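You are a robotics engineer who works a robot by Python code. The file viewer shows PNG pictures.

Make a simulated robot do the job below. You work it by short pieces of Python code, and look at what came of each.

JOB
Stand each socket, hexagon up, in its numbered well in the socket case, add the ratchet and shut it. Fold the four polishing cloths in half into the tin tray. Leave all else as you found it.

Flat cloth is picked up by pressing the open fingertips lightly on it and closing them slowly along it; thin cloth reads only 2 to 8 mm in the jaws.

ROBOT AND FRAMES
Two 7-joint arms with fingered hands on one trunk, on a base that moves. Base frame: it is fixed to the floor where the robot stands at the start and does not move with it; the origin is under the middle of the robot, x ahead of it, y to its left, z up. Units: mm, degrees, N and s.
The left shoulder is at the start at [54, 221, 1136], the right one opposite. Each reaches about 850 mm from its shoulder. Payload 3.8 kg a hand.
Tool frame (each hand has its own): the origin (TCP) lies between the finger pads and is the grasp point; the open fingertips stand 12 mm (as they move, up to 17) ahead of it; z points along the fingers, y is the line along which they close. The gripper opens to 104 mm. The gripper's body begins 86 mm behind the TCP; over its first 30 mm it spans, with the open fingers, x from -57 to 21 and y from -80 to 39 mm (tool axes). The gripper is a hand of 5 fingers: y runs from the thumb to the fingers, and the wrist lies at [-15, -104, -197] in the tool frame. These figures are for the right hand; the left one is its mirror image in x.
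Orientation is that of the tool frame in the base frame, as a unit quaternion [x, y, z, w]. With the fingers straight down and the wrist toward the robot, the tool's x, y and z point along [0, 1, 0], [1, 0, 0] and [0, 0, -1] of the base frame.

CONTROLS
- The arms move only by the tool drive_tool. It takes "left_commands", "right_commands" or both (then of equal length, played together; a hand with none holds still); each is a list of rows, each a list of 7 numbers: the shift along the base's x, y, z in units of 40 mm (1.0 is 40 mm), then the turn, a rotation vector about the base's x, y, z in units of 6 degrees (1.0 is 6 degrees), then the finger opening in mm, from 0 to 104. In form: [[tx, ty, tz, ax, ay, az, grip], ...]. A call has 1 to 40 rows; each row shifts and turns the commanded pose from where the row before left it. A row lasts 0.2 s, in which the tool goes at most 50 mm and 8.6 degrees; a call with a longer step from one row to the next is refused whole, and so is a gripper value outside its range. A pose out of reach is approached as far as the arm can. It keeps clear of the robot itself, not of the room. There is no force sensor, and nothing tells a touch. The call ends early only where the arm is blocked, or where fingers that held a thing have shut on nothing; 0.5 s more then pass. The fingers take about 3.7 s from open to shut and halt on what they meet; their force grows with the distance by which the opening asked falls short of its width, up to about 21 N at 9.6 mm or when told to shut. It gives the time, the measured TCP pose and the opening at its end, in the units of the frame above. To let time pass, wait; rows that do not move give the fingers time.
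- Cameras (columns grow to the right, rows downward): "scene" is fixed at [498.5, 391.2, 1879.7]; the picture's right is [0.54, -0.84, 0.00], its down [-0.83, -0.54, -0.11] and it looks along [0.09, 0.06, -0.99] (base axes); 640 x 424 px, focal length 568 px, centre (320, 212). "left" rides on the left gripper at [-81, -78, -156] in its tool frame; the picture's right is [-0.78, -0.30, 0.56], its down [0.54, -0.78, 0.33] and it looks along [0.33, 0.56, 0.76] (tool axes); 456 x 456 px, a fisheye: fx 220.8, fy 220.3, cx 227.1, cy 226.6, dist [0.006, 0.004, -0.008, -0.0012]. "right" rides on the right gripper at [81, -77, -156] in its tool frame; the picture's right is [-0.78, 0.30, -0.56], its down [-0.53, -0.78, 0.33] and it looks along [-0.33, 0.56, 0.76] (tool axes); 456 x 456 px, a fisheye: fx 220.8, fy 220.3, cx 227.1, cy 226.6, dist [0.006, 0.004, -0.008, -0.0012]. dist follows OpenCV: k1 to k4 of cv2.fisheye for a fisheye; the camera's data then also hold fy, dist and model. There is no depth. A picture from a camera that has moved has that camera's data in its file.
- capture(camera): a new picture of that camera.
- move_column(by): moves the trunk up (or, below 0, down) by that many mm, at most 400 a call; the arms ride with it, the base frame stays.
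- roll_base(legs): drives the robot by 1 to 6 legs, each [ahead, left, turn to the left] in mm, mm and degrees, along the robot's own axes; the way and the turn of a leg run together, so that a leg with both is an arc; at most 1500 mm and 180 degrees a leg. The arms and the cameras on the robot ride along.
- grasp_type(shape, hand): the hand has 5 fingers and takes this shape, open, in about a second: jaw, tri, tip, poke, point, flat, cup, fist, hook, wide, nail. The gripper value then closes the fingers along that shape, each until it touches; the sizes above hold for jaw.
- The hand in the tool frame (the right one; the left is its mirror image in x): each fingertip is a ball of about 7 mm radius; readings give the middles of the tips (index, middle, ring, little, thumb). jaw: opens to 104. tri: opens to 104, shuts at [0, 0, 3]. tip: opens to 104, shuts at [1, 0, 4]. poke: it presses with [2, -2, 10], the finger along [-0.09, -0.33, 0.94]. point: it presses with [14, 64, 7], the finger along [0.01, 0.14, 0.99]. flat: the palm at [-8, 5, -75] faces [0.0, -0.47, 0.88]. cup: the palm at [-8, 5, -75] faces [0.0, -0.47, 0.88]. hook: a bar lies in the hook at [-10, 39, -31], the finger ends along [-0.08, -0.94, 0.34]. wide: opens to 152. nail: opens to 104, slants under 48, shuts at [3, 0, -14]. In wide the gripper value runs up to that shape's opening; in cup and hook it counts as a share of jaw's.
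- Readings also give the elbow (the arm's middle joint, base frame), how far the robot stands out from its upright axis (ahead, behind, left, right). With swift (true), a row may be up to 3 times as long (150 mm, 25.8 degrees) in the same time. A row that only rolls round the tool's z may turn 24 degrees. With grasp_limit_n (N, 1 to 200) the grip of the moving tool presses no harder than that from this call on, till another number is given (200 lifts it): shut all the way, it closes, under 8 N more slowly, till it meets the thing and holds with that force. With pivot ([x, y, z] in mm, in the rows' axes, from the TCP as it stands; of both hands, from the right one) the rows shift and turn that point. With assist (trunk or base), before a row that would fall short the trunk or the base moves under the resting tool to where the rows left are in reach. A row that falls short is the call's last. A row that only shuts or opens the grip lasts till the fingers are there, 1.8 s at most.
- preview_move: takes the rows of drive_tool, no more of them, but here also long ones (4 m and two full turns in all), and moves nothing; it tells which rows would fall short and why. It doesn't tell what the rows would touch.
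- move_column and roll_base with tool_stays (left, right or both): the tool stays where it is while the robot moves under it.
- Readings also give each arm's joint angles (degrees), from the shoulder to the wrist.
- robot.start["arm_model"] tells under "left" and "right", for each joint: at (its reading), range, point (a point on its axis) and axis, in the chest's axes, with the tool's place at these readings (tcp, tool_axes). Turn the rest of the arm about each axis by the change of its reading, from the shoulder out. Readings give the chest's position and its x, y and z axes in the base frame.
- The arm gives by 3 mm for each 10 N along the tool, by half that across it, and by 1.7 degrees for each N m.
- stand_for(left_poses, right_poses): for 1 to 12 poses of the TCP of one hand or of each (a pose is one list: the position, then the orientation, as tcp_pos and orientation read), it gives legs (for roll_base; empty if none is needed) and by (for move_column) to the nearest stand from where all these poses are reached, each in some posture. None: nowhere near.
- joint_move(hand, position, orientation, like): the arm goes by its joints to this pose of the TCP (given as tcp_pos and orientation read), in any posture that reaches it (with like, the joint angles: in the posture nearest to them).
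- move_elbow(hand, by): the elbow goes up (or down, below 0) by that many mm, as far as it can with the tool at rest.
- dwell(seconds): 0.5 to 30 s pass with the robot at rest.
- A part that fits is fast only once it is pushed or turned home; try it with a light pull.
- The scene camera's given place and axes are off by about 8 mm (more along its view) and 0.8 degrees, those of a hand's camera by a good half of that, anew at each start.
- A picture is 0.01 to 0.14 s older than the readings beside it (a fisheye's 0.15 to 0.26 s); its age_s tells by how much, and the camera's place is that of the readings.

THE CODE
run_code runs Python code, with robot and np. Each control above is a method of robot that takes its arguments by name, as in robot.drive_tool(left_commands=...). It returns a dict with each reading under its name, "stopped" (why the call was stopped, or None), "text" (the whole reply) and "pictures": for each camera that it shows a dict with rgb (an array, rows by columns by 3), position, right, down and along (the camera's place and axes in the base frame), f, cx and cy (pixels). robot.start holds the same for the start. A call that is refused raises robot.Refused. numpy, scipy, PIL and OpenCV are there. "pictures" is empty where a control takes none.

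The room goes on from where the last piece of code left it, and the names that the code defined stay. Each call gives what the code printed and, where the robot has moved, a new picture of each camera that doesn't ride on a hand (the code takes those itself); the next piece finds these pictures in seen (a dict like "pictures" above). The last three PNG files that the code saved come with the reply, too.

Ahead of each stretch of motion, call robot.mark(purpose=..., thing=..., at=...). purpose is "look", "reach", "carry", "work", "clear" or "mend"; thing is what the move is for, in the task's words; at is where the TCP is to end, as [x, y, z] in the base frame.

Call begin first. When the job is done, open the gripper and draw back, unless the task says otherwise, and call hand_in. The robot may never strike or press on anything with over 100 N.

Request:
begin()

```text
The code runs in /workdir/runs/start0.
time: 0.0
left_tcp_pos: [372.5, 461.3, 1079.0]
left_orientation: [0.71, 0.705, 0.001, 0.002]
left_grip_width: 103.7
left_shape: jaw
left_fingertips: [[-6.4, 57.5, 4.0], [10.6, 59.1, 3.7], [27.9, 60.2, -0.2], [43.1, 57.0, -18.7], [0.0, -58.8, 2.8]]
left_joint angles: [-14.2, 66.9, 64.3, 120.3, 81.6, -97.5, 8.9]
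left_elbow: [30.8, 500.1, 1047.9]
right_tcp_pos: [570.0, 18.4, 1068.9]
right_orientation: [0.708, 0.706, -0.003, 0.001]
right_grip_width: 103.7
right_shape: jaw
right_fingertips: [[5.4, 57.8, 2.8], [-11.0, 59.0, 4.2], [-28.1, 59.3, 0.0], [-43.2, 56.9, -19.6], [0.2, -59.4, 2.7]]
right_joint angles: [100.8, 16.9, -71.0, 88.1, -123.7, 95.6, -116.1]
right_elbow: [341.1, -279.1, 1156.2]
trunk travel left (down, up): [-215.0, 241.0]
robot x, y, heading: [0.6, -0.9, 0.0]
stands out: [640.0, 320.0, 560.0, 350.0]
chest position: [14.6, 0.2, 1142.0]
chest axes: [[0.9882, -0.0001, -0.1529], [0.0, 1.0, -0.0001], [0.1529, 0.0001, 0.9882]]
at 0 s; pictures: scene
```

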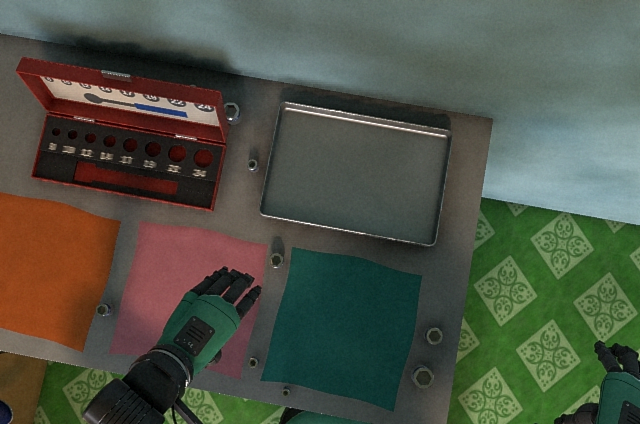

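```python
import json, pprint
from PIL import Image
s=robot.start
for k,v in s.items():
    if k not in('pictures',):
        print(k, v if k!='text' else '')
print(s['pictures'].keys())
def save(p,name,scale=2):
    im=Image.fromarray(p['rgb'])
    im=im.resize((im.width*scale,im.height*scale),Image.LANCZOS)
    im.save(name)
P={}
for c in ['scene','left','right']:
    r=robot.capture(camera=c)
    p=r['pictures'][c]
    P[c]=p
    print({k:v for k,v in p.items() if k!='rgb'})
    save(p,f'{c}0.png')
```

```text
stopped None
text 
time 0.0
left_tcp_pos [372.5, 461.3, 1079.0]
left_orientation [0.71, 0.705, 0.001, 0.002]
left_grip_width 103.7
left_shape jaw
left_fingertips [[-6.4, 57.5, 4.0], [10.6, 59.1, 3.7], [27.9, 60.2, -0.2], [43.1, 57.0, -18.7], [0.0, -58.8, 2.8]]
left_joint angles [-14.2, 66.9, 64.3, 120.3, 81.6, -97.5, 8.9]
left_elbow [30.8, 500.1, 1047.9]
right_tcp_pos [570.0, 18.4, 1068.9]
right_orientation [0.708, 0.706, -0.003, 0.001]
right_grip_width 103.7
right_shape jaw
right_fingertips [[5.4, 57.8, 2.8], [-11.0, 59.0, 4.2], [-28.1, 59.3, 0.0], [-43.2, 56.9, -19.6], [0.2, -59.4, 2.7]]
right_joint angles [100.8, 16.9, -71.0, 88.1, -123.7, 95.6, -116.1]
right_elbow [341.1, -279.1, 1156.2]
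trunk travel left (down, up) [-215.0, 241.0]
robot x, y, heading [0.6, -0.9, 0.0]
stands out [640.0, 320.0, 560.0, 350.0]
chest position [14.6, 0.2, 1142.0]
chest axes [[0.9882, -0.0001, -0.1529], [0.0, 1.0, -0.0001], [0.1529, 0.0001, 0.9882]]
arm_model {'left': {'at': [-14.15, 66.9, 64.33, 120.27, 81.59, -97.46, 8.91], 'range': [[-66.0, 170.0], [-23.0, 147.0], [-147.0, 147.0], [2.0, 144.0], [-164.0, 164.0], [-115.0, 115.0], [-172.0, 172.0]], 'point': [[39.7, 151.9, 0.2], [39.7, 221.0, 0.3], [31.3, 301.5, -33.1], [30.1, 500.0, -90.2], [98.5, 512.2, -6.1], [229.1, 476.9, 171.2], [268.7, 476.6, 133.0]], 'axis': [[0.0, -1.0, -0.0001], [0.9697, 0.0, -0.2443], [0.0959, -0.9199, 0.3803], [0.7767, -0.1698, -0.6065], [-0.586, 0.1584, -0.7947], [-0.115, -0.987, -0.1119], [-0.7192, 0.005, 0.6948]], 'slides': [False, False, False, False, False, False, False], 'tcp': [363.0, 461.0, -7.3], 'tool_axes': [[0.0075, 1.0, 0.0005], [0.9877, -0.0074, 0.1563], [0.1563, -0.0007, -0.9877]]}, 'right': {'at': [100.8, 16.89, -71.0, 88.07, -123.71, 95.6, -116.11], 'range': [[-66.0, 170.0], [-23.0, 147.0], [-147.0, 147.0], [2.0, 144.0], [-164.0, 164.0], [-115.0, 115.0], [-172.0, 172.0]], 'point': [[39.7, -152.2, 0.2], [39.7, -221.2, 0.2], [122.0, -246.7, 15.9], [320.3, -279.3, 63.6], [373.1, -195.0, 108.1], [426.8, 4.5, 192.3], [466.1, 4.1, 153.8]], 'axis': [[0.0, -1.0, -0.0001], [0.1876, 0.0001, -0.9823], [0.9399, -0.2906, 0.1794], [-0.2703, -0.3117, 0.9109], [0.2404, 0.8943, 0.3773], [-0.6255, 0.44, -0.6444], [0.7153, -0.0066, -0.6988]], 'slides': [False, False, False, False, False, False, False], 'tcp': [559.8, 18.0, 13.0], 'tool_axes': [[0.0047, 1.0, -0.0046], [0.9886, -0.0039, 0.1507], [0.1507, -0.0053, -0.9886]]}}
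dict_keys(['scene', 'right', 'left'])
{'position': array([ 498.5,  391.2, 1879.7]), 'right': array([ 0.5424, -0.8401,  0.    ]), 'down': array([-0.8348, -0.539 , -0.1125]), 'along': array([ 0.0945,  0.061 , -0.9937]), 'f': 568.5, 'cx': 320.0, 'cy': 212.0, 'age_s': 0.023}
{'position': array([ 293.6,  381.7, 1234.1]), 'right': array([-0.3005, -0.7743, -0.5569]), 'down': array([-0.7714,  0.5407, -0.3355]), 'along': array([ 0.561 ,  0.3288, -0.7597]), 'f': 220.8, 'cx': 227.1, 'cy': 226.6, 'fy': 220.3, 'dist': array([ 0.006 ,  0.004 , -0.008 , -0.0012]), 'model': 'fisheye', 'age_s': 0.201}
{'position': array([ 494. ,  100.7, 1223.6]), 'right': array([ 0.2941, -0.7743,  0.5604]), 'down': array([-0.78  , -0.5333, -0.3275]), 'along': array([ 0.5524, -0.3409, -0.7607]), 'f': 220.8, 'cx': 227.1, 'cy': 226.6, 'fy': 220.3, 'dist': array([ 0.006 ,  0.004 , -0.008 , -0.0012]), 'model': 'fisheye', 'age_s': 0.211}
at 0 s; pictures: scene0.png, left0.png, right0.png
```

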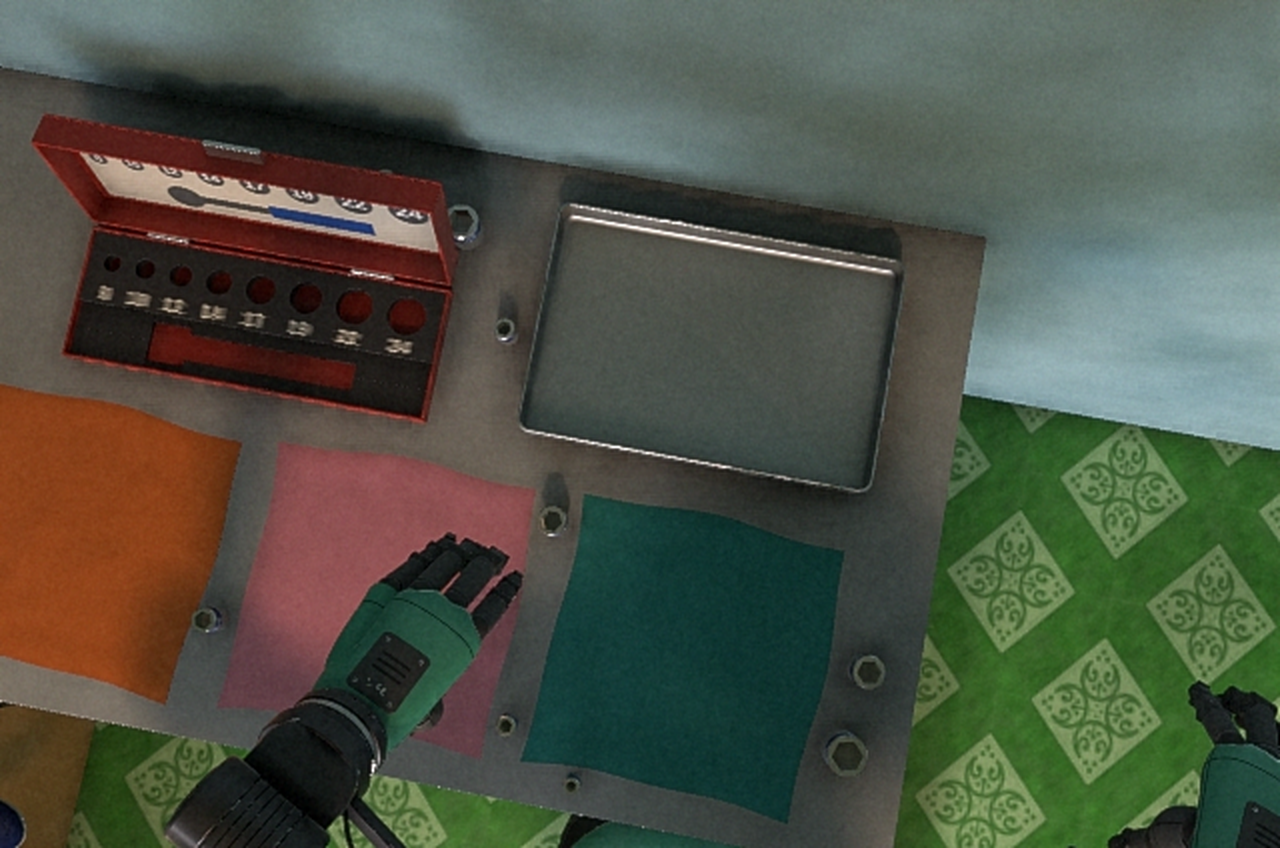

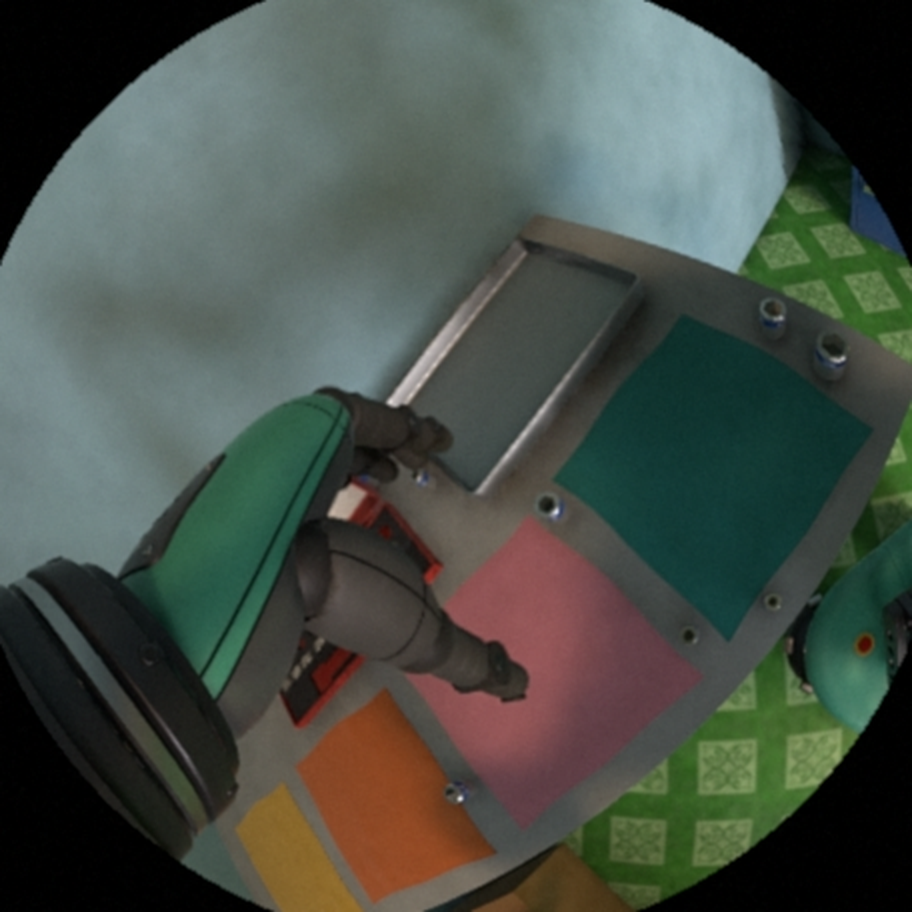

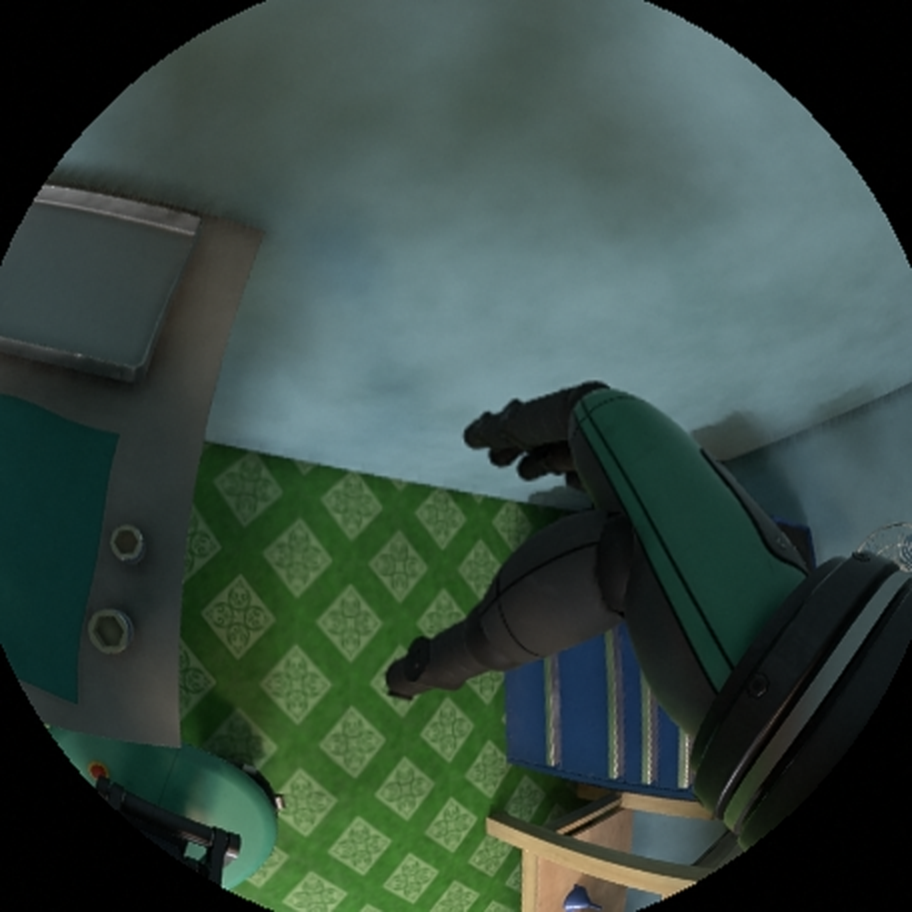

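```python
import cv2
from scipy.spatial.transform import Rotation as Rot
np.set_printoptions(precision=1,suppress=True,linewidth=160)
def camR(p):
    M=np.array([p['right'],p['down'],p['along']],float)
    U,S,Vt=np.linalg.svd(M); return U@Vt
def ray(p,u,v):
    if p.get('model')=='fisheye':
        x=(u-p['cx'])/p['f']; y=(v-p['cy'])/p['fy']
        rd=np.hypot(x,y); th=rd; k=p['dist']
        for i in range(20):
            f=th*(1+k[0]*th**2+k[1]*th**4+k[2]*th**6+k[3]*th**8)-rd
            df=1+3*k[0]*th**2+5*k[1]*th**4+7*k[2]*th**6+9*k[3]*th**8
            th-=f/df
        s=np.sin(th)/max(rd,1e-9)
        d=np.array([x*s,y*s,np.cos(th)])
    else:
        d=np.array([(u-p['cx'])/p['f'],(v-p['cy'])/p['f'],1.]); d/=np.linalg.norm(d)
    return np.array(p['position'],float), camR(p).T@d
def proj(p,X):
    X=np.asarray(X,float)
    c=(X-np.array(p['position']))@camR(p).T
    if p.get('model')=='fisheye':
        r=np.hypot(c[...,0],c[...,1]); th=np.arctan2(r,c[...,2]); k=p['dist']
        rd=th*(1+k[0]*th**2+k[1]*th**4+k[2]*th**6+k[3]*th**8)
        s=rd/np.maximum(r,1e-9)
        return np.stack([p['cx']+p['f']*c[...,0]*s,p['cy']+p['fy']*c[...,1]*s],-1)
    return np.stack([p['cx']+p['f']*c[...,0]/c[...,2],p['cy']+p['f']*c[...,1]/c[...,2]],-1)
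def onz(p,u,v,z):
    o,d=ray(p,u,v); return o+d*(z-o[2])/d[2]
def tri(obs):
    A=np.zeros((3,3));b=np.zeros(3);rs=[]
    for p,u,v in obs:
        o,d=ray(p,u,v);M=np.eye(3)-np.outer(d,d);A+=M;b+=M@o;rs.append((o,M))
    X=np.linalg.solve(A,b)
    return X,[round(float(np.linalg.norm(M@(X-o))),1) for o,M in rs]
def h(u): return (u+0.5)/2-0.5
S,L,R=P['scene'],P['left'],P['right']
pts={'green far right':[(S,844,551),(L,684,316),(R,119,435)],
'green near right':[(S,787,822),(L,873,430),(R,77,702)],
'green near left':[(S,521,761),(L,728,642)],
'green far left':[(S,585,494),(L,553,480)],
'pink far right':[(S,535,490),(L,531,517)],
'pink near right':[(S,481,756),(L,704,677)],
'pink near left':[(S,219,707),(L,523,828)],
'orange near right':[(S,166,704),(L,497,853)],
'orange far right':[(S,241,442),(L,386,689)],
'table far right':[(S,986,238),(L,535,215),(R,264,233)],
'sock A':[(S,868,671),(L,772,311),(R,127,543)],
'sock B':[(S,846,753),(L,832,349),(R,110,632)],
}
for k,v in pts.items():
    print(k,*tri([(p,h(a),h(b)) for p,a,b in v]))
def avg(cam,n=8):
    ims=[];
    for i in range(n):
        p=robot.capture(camera=cam)['pictures'][cam]; ims.append(p['rgb'].astype(float))
    p=dict(p); p['rgb']=np.clip(np.mean(ims,0),0,255).astype(np.uint8); return p
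def crop(p,box,name,scale=6,gamma=1.0):
    a=p['rgb'][box[1]:box[3],box[0]:box[2]]
    a=(255*(a/255.)**gamma).astype(np.uint8)
    im=Image.fromarray(a); im=im.resize((im.width*scale,im.height*scale),Image.BICUBIC); im.save(name)
S0=avg('scene');L0=avg('left');R0=avg('right')
crop(S0,(0,40,280,230),'c1.png',5,0.7)
crop(L0,(80,220,330,456),'c2.png',5,0.7)
print(robot.capture(camera='scene')['text'])
```

```text
green far right [599.5 235.5 794.5] [7.5, 6.5, 6.5]
green near right [360.5 150.6 794. ] [8.1, 6.9, 7.0]
green near left [266.9 384.7 748.8] [4.8, 4.8]
green far left [516.1 470.5 783.9] [3.8, 3.8]
pink far right [492.6 513.5 781.3] [4.1, 4.1]
pink near right [249.3 420.3 758.2] [6.3, 6.3]
pink near left [170.6 638.3 822.1] [2.7, 2.7]
orange near right [145.3 680.7 820.5] [3.5, 3.5]
orange far right [375.4 771.  801.9] [5.8, 5.8]
table far right [933.6 278.7 793.9] [7.6, 2.1, 7.5]
sock A [516.9 165.3 827.8] [6.9, 5.4, 5.9]
sock B [443.7 143.8 825.9] [7.5, 5.9, 6.0]
taken
at 0 s; pictures: c1.png, c2.png
```

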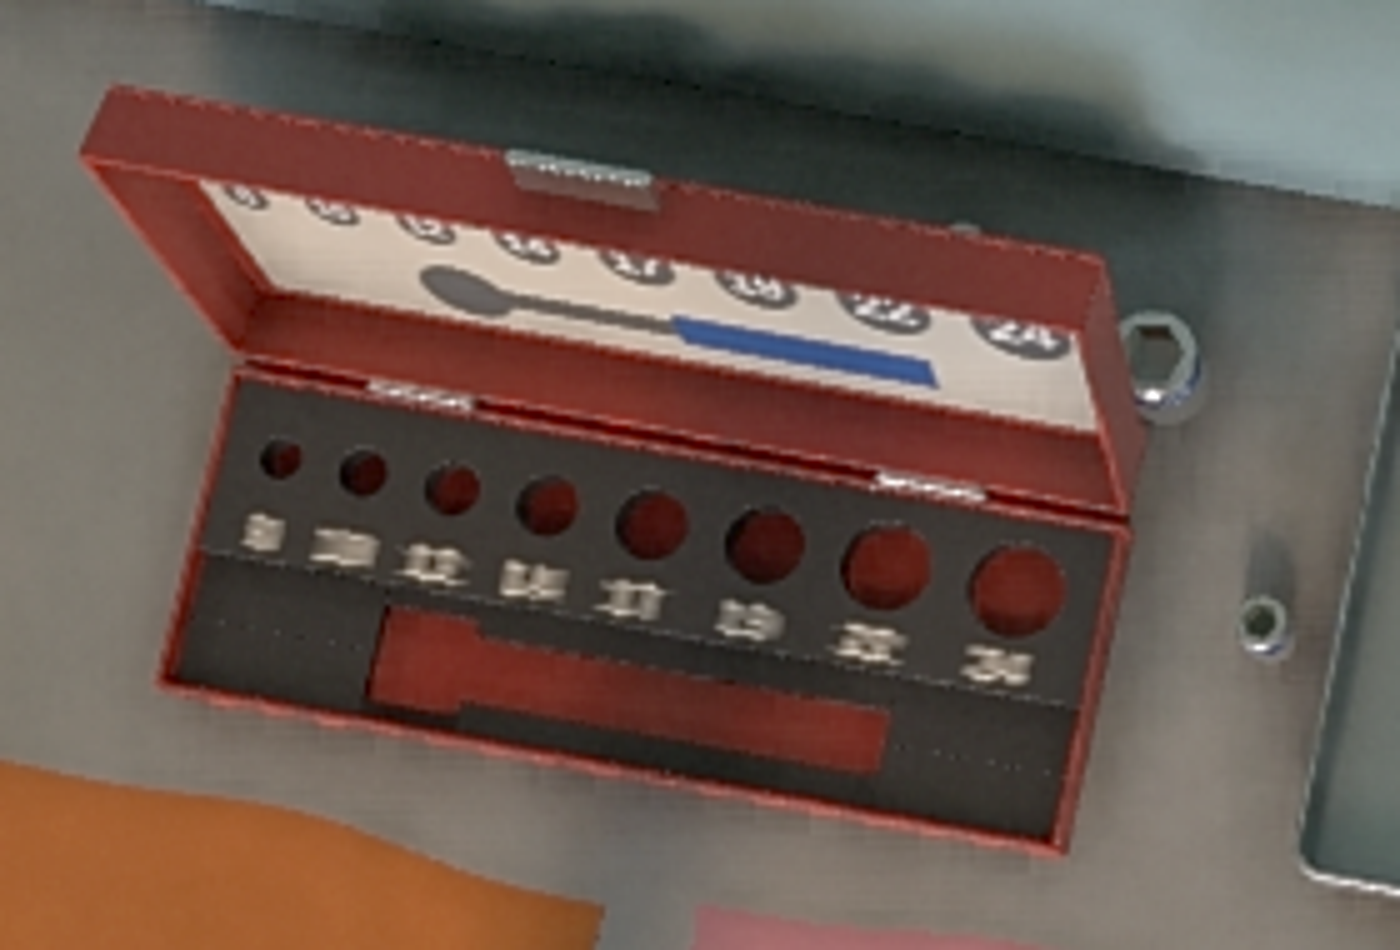

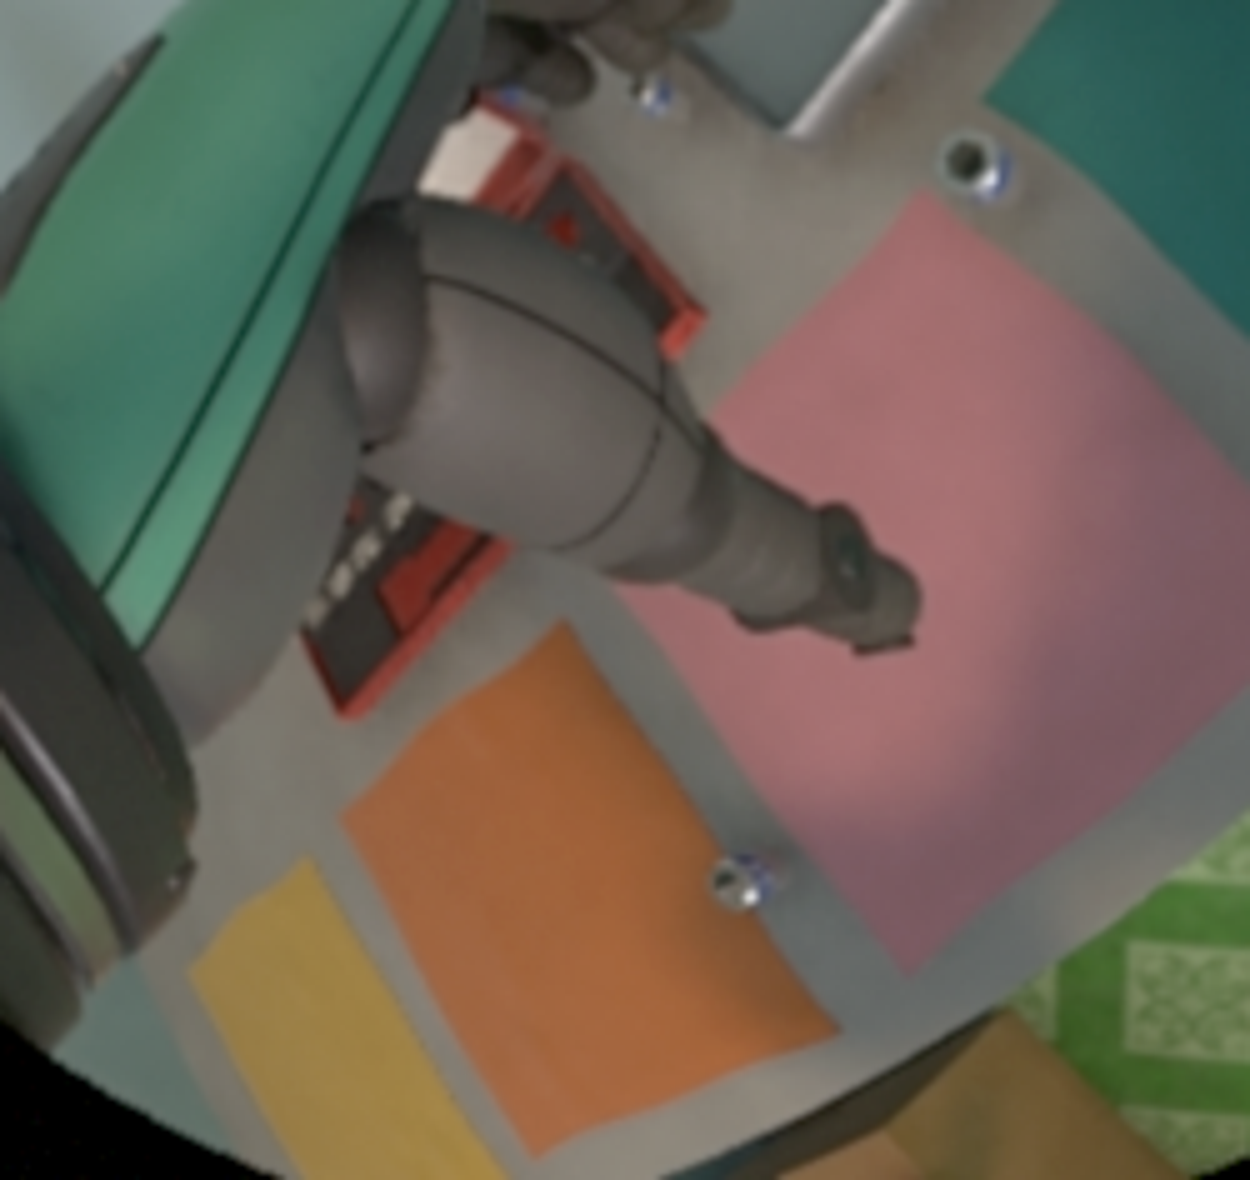

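```python
from PIL import ImageDraw
ZT=795
for k,(u,v) in {'far edge L':(0,68),'far right':(986,238),'near edge L':(0,702),'near edge mid':(560,815),'right edge':(895,845),
 'case fl':(64,354),'case fr':(427,421),'tray nl':(520,430),'tray nr':(870,492),'tray fr':(903,262),'tray fl':(563,203)}.items():
    print(k,onz(S0,h(u),h(v),ZT))
a=onz(S0,h(0),h(68),ZT);b=onz(S0,h(986),h(238),ZT);print(np.degrees(np.arctan2(*(a-b)[[1,0]])))
a=onz(S0,h(0),h(702),ZT);b=onz(S0,h(560),h(815),ZT);print(np.degrees(np.arctan2(*(a-b)[[1,0]])))
a=onz(S0,h(986),h(238),ZT);b=onz(S0,h(895),h(845),ZT);print(np.degrees(np.arctan2(*(a-b)[[1,0]])))
def ortho(p,z,xr,yr,name=None,res=1.0,ang=0,grid=100,gamma=0.75,ret=False):
    # bench frame rotated by ang; up = +a, left = +b
    c,s=np.cos(np.radians(ang)),np.sin(np.radians(ang))
    aa=np.arange(xr[1],xr[0],-res);bb=np.arange(yr[1],yr[0],-res)
    A,B=np.meshgrid(aa,bb,indexing='ij')
    X=np.stack([c*A-s*B,s*A+c*B,np.full_like(A,z)],-1)
    uv=proj(p,X).astype(np.float32)
    im=cv2.remap(p['rgb'],uv[...,0],uv[...,1],cv2.INTER_CUBIC)
    if ret: return im
    im=(255*(im/255.)**gamma).astype(np.uint8)
    im=Image.fromarray(im);d=ImageDraw.Draw(im,'RGBA')
    if grid:
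      for x in np.arange(np.ceil(xr[0]/grid)*grid,xr[1],grid):
        r=(xr[1]-x)/res;d.line([(0,r),(im.width,r)],fill=(255,255,0,70));d.text((2,r),str(int(x)),fill=(255,255,0,255))
      for y in np.arange(np.ceil(yr[0]/grid)*grid,yr[1],grid):
        r=(yr[1]-y)/res;d.line([(r,0),(r,im.height)],fill=(255,255,0,70));d.text((r+2,2),str(int(y)),fill=(255,255,0,255))
    if name: im.save(name)
    return im
ortho(S0,ZT,(100,1050),(-200,1400),'o1.png',ang=23)
ortho(L0,ZT,(100,1050),(-200,1400),'o2.png',ang=23)
```

```text
far edge L [ 555.9 1187.1  795. ]
far right [939.2 273.4 795. ]
near edge L [ 57.9 819.  795. ]
near edge mid [256.2 323.3 795. ]
right edge [401.3  49.2 795. ]
case fl [356.9 963.3 795. ]
case fr [493.3 631.9 795. ]
tray nl [534.5 552.1 795. ]
tray nr [666.  238.8 795. ]
tray fr [874.7 329.2 795. ]
tray fl [744.2 640.4 795. ]
112.76253455505973
111.8045709163603
22.62317101242392
at 0 s; pictures: o1.png, o2.png
```

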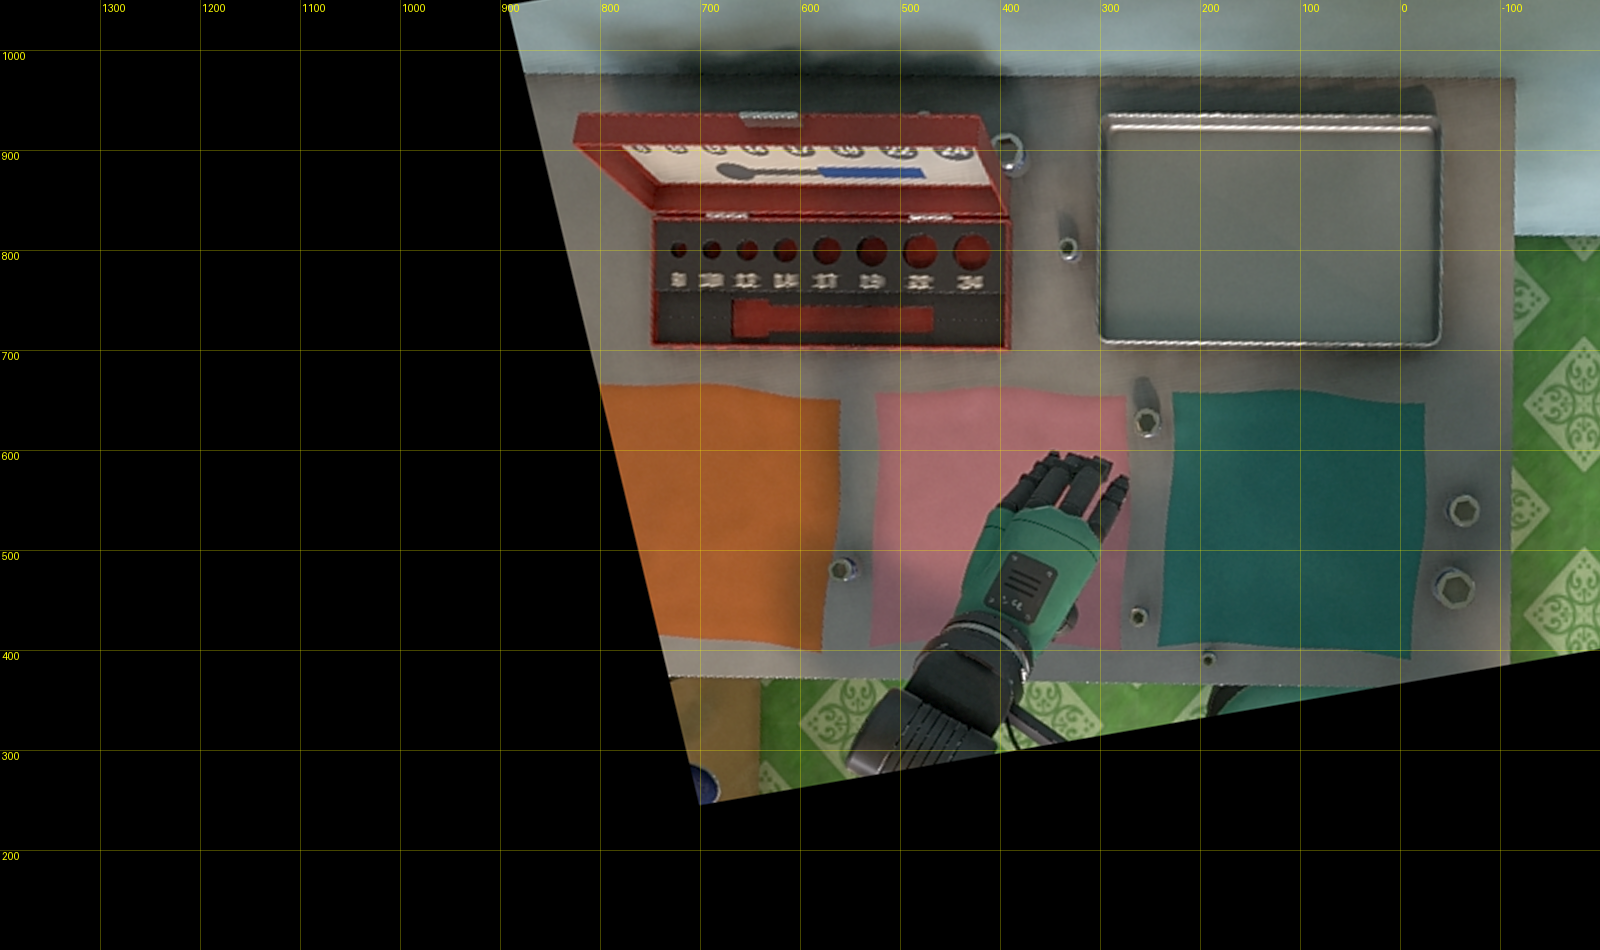

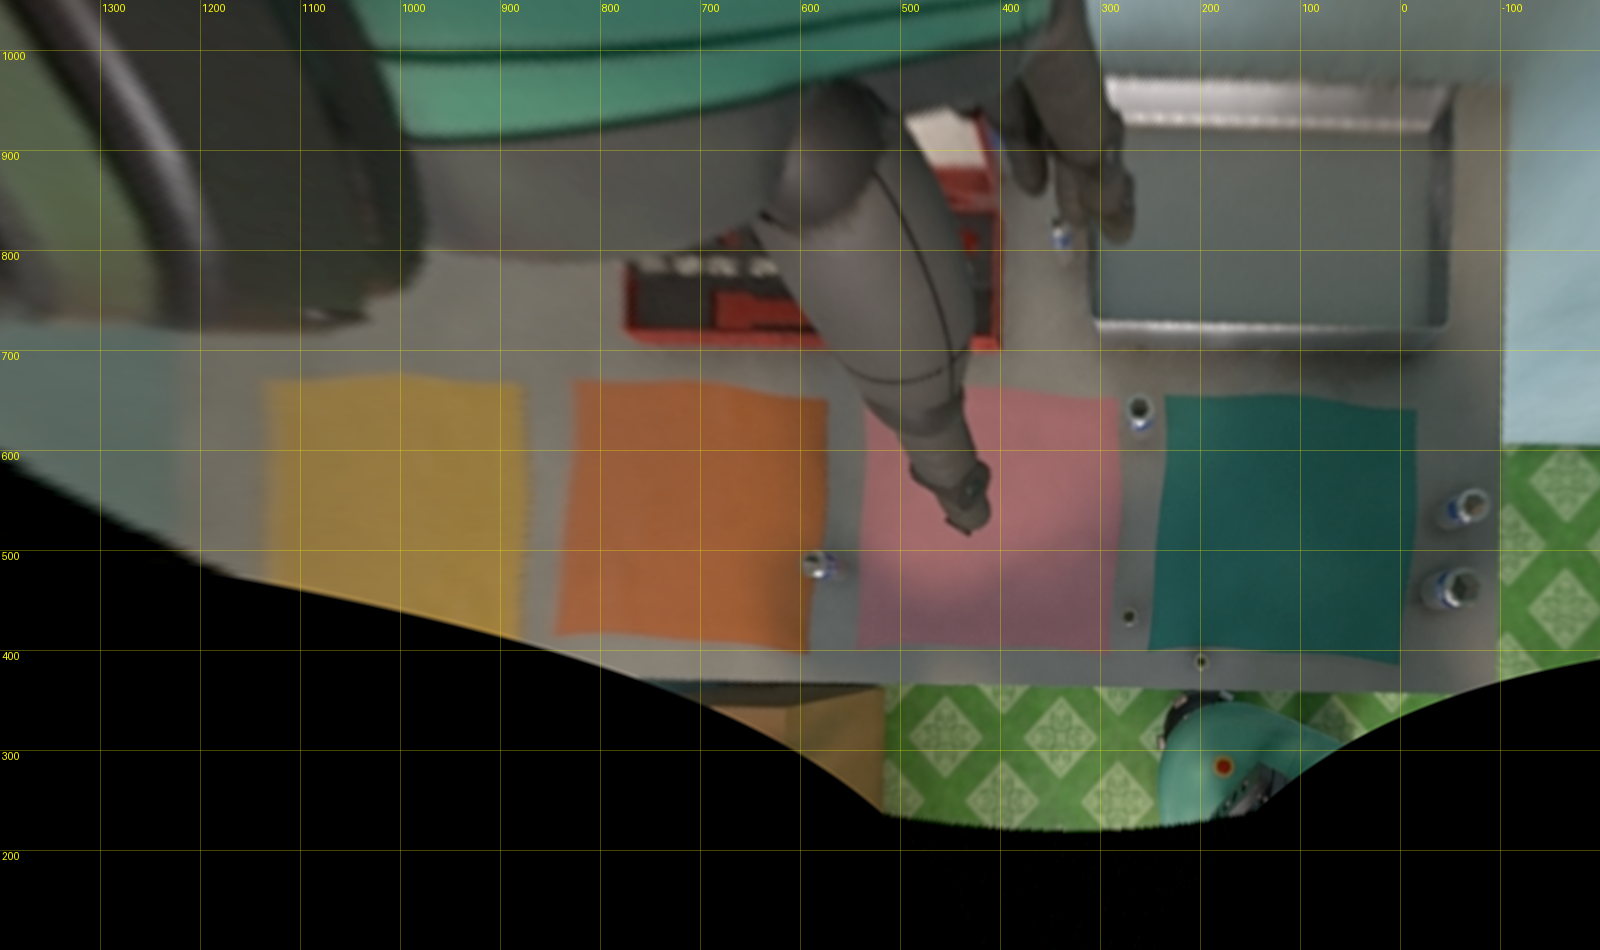

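```python
import time
S0=avg('scene',24);L0=avg('left',16)
socks={'A':(434,335),'B':(423,376),'C':(286,392),'D':(253,362),'E':(276,260),'F':(103,310),'G':(252,165),'H':(232,113),'?':(192,86)}
W=Image.new('RGB',(1500,600))
for i,(k,(u,v)) in enumerate(socks.items()):
    a=S0['rgb'][v-15:v+15,u-15:u+15];a=(255*(a/255.)**0.6).astype(np.uint8)
    im=Image.fromarray(a).resize((300,300),Image.BICUBIC);ImageDraw.Draw(im).text((5,5),k,fill=(255,255,0))
    W.paste(im,((i%5)*300,(i//5)*300))
W.save('c1.png')
crop(S0,(0,320,200,424),'c2.png',6,0.6)
crop(L0,(170,330,456,456),'c3.png',5,0.6)
```

```text
at 0 s; pictures: c1.png, c2.png, c3.png
```

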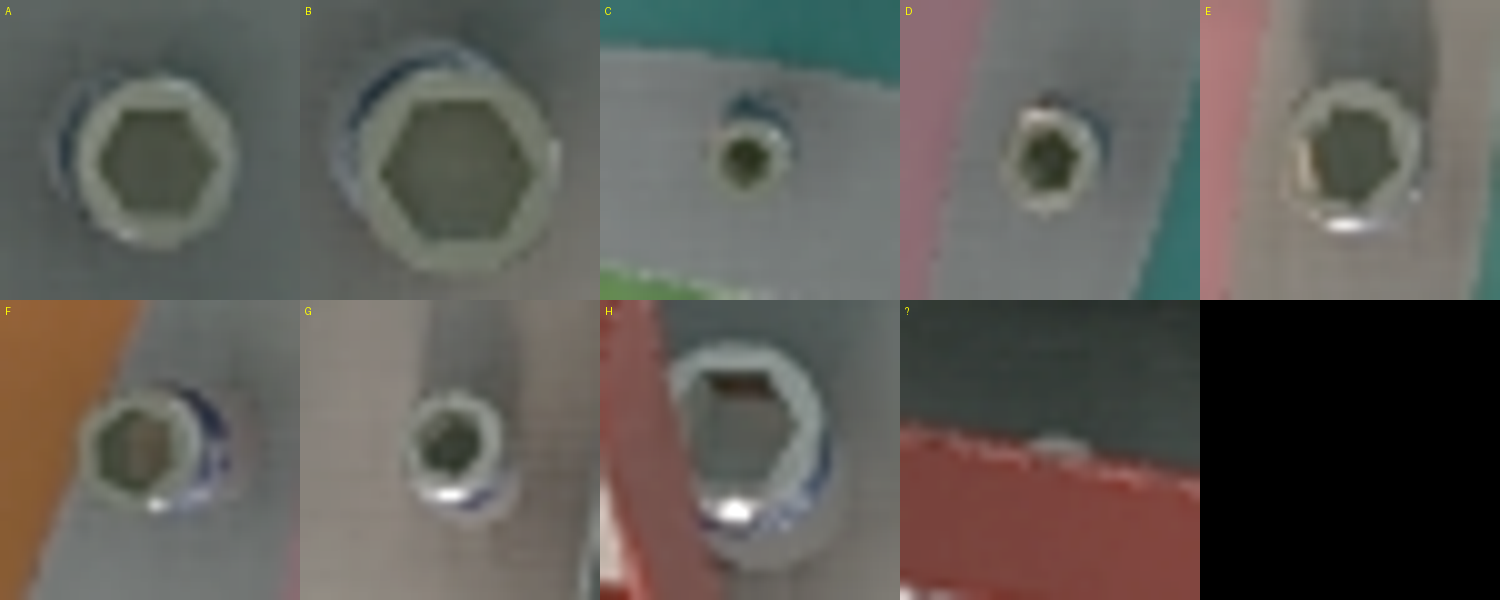

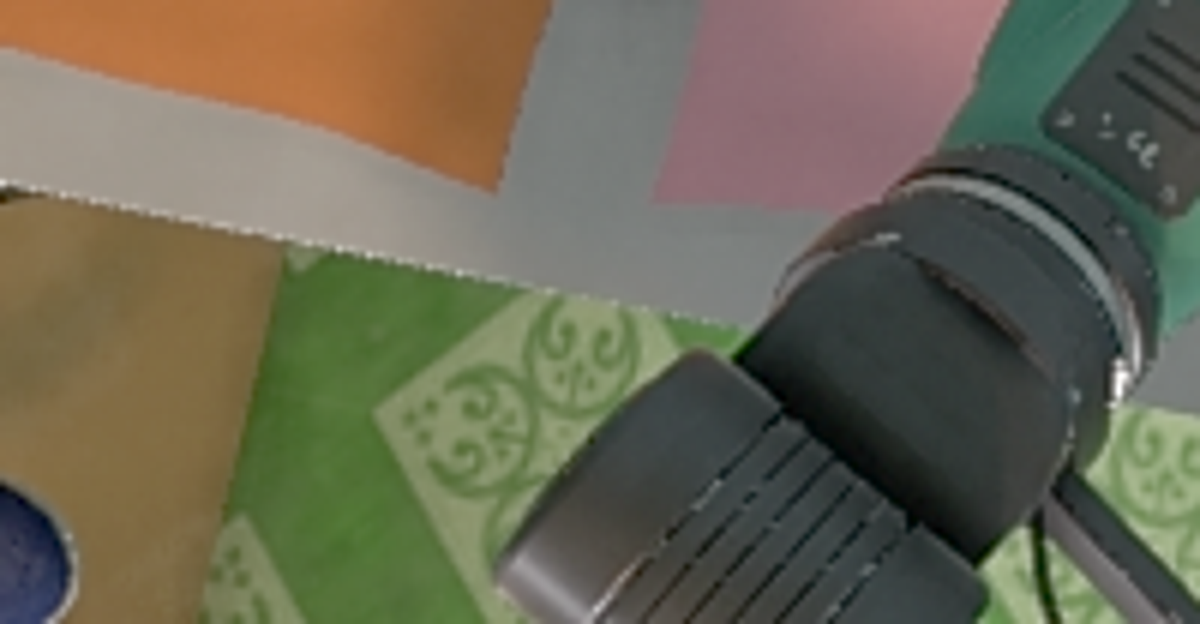

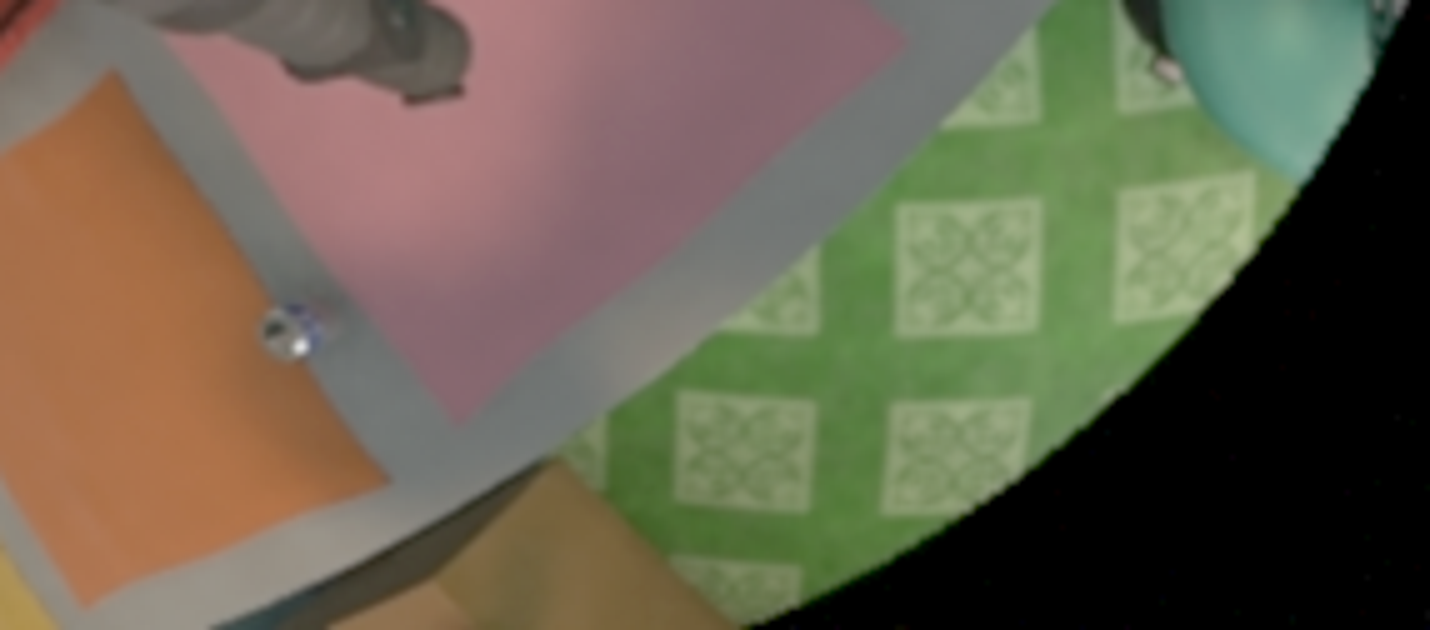

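```python
ANG=22.5
RB=Rot.from_euler('z',ANG,degrees=True).as_matrix()
def W_(a,b=None,z=None):
    v=np.array(a if b is None else [a,b,z],float); return v@RB.T
def B_(X): return np.asarray(X,float)@RB
R0t=np.array([[0,1,0],[1,0,0],[0,0,-1]],float)
def ori(yaw=0,pitch=0,roll=0):
    # yaw about z relative to the bench; pitch>0: fingers lean forward (wrist back); roll>0: fingers lean to the left
    M=Rot.from_euler('z',ANG+yaw,degrees=True).as_matrix()@Rot.from_euler('x',roll,degrees=True).as_matrix()@Rot.from_euler('y',-pitch,degrees=True).as_matrix()@R0t
    return M
def q_(M): return [float(x) for x in Rot.from_matrix(M).as_quat()]
def pose(a,b,z,yaw=0,pitch=0,roll=0): return [float(x) for x in W_(a,b,z)]+q_(ori(yaw,pitch,roll))
AM=robot.start['arm_model']
def fk_chest(hand,q):
    m=AM[hand];T=np.eye(4);pts=[];axs=[]
    for i in range(7):
        ax=np.array(m['axis'][i]);ax/=np.linalg.norm(ax);pt=np.array(m['point'][i])
        pts.append(T[:3,:3]@pt+T[:3,3]);axs.append(T[:3,:3]@ax)
        Rm=Rot.from_rotvec(ax*np.radians(q[i]-m['at'][i])).as_matrix()
        Ti=np.eye(4);Ti[:3,:3]=Rm;Ti[:3,3]=pt-Rm@pt;T=T@Ti
    Rt=np.array(m['tool_axes']).T
    return T[:3,:3]@np.array(m['tcp'])+T[:3,3],T[:3,:3]@Rt,np.array(pts),np.array(axs)
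for k,(u,v) in socks.items(): print(k,B_(onz(S0,u,v,828)))
print(B_(S0['position']),B_(L0['position']),B_(R0['position']))
for nm,l,r in [('wells L',[pose(796,425,835),pose(796,705,835)],None),
 ('C + well8 L',[pose(396,190,825,-30),pose(796,705,835)],None),
 ('B + well19 R',None,[pose(465,-50,825),pose(796,520,835,20)]),
 ('H R',None,[pose(889,386,825,60)]),
 ('both',[pose(396,190,825,-30),pose(796,705,835)],[pose(465,-50,825),pose(796,520,835,20)])]:
    kw={}
    if l: kw['left_poses']=l
    if r: kw['right_poses']=r
    try:
        o=robot.stand_for(**kw);print(nm,o['text'] if o else o)
    except Exception as e: print(nm,e)
```

```text
A [543.3 -52.2 828. ]
B [468.  -44.1 828. ]
C [396.1 193.7 828. ]
D [437.2 262.2 828. ]
E [625.2 255.9 828. ]
F [479.  549.5 828. ]
G [791.9 333.7 828. ]
H [883.5 390.4 828. ]
? [921.7 476.  828. ]
[ 610.3  170.7 1879.7] [ 417.3  240.3 1234.1] [ 494.9  -96.  1223.6]
wells L legs: [[75.0, 300.0, 0.0]]
by: 0.0
C + well8 L legs: [[0.0, 375.0, 0.0]]
by: 0.0
B + well19 R legs: [[75.0, 525.0, 0.0]]
by: -100.0
H R legs: [[75.0, 450.0, 0.0], [0.0, 0.0, 30.0]]
by: -100.0
both legs: [[0.0, 525.0, 0.0], [0.0, 0.0, 15.0]]
by: 0.0
at 0 s; pictures: scene
```

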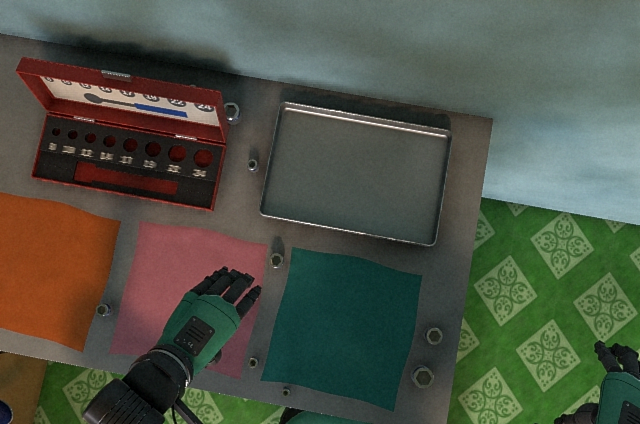

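```python
crop(R0,(0,320,200,456),'c1.png',7,0.55)
crop(L0,(330,200,456,400),'c2.png',6,0.55)
crop(S0,(240,380,400,424),'c3.png',8,0.55)
print(tri([(L0,h(863),h(645)),(R0,h(98),h(772))]))
from scipy.optimize import least_squares
def ik(hand,pos,Rm,chest_p,chest_R,q0):
    rg=np.array(AM[hand]['range'])
    pt=chest_R.T@(pos-chest_p);Rt=chest_R.T@Rm
    def f(q):
        p,Rr,_,_=fk_chest(hand,q)
        return np.r_[p-pt,Rot.from_matrix(Rr@Rt.T).as_rotvec()*300,0.01*(q-q0)]
    r=least_squares(f,np.clip(q0,rg[:,0]+3.1,rg[:,1]-3.1),bounds=(rg[:,0]+3,rg[:,1]-3))
    return r.x,np.linalg.norm(r.fun[:6])
r=robot.preview_move(left_commands=[[8,0,-5,0,0,0,104]]);print(r['text'])
r=robot.preview_move(left_commands=[[12,0,-5,0,0,0,104]]);print(r['text'])
r=robot.preview_move(right_commands=[[-5,4,-6,0,0,0,104]]);print(r['text'])
print(r.keys())
```

```text
(array([ 64.6, 140.4, 235.2]), [1.5, 1.5])
every row is in reach
left fingertips at the last pose, as now bent (base frame): [[750.0, 455.0, 876.0], [751.0, 472.0, 875.0], [752.0, 489.0, 879.0], [749.0, 504.0, 898.0], [633.0, 462.0, 877.0]]
left hand would fall short: row 1 (row 1: joint 1, 2 at its end (1 is at the shoulder); short by 148.0 mm and 0.0 degrees; no clear posture reaches the last pose from here; it does with the base 200.0 mm ahead and 0.0 to the left; with assist the robot looks for a place from which the rows are in reach)
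left fingertips at the last pose, as now bent (base frame): [[910.0, 455.0, 876.0], [911.0, 472.0, 875.0], [912.0, 489.0, 879.0], [909.0, 504.0, 898.0], [793.0, 462.0, 877.0]]
every row is in reach
right fingertips at the last pose, as now bent (base frame): [[428.0, 184.0, 826.0], [429.0, 167.0, 825.0], [429.0, 150.0, 829.0], [427.0, 135.0, 848.0], [311.0, 178.0, 827.0]]
dict_keys(['stopped', 'text', 'every row is in reach', 'right fingertips at the last pose, as now bent (base frame)', 'pictures'])
at 0 s; pictures: scene, c1.png, c2.png, c3.png
```

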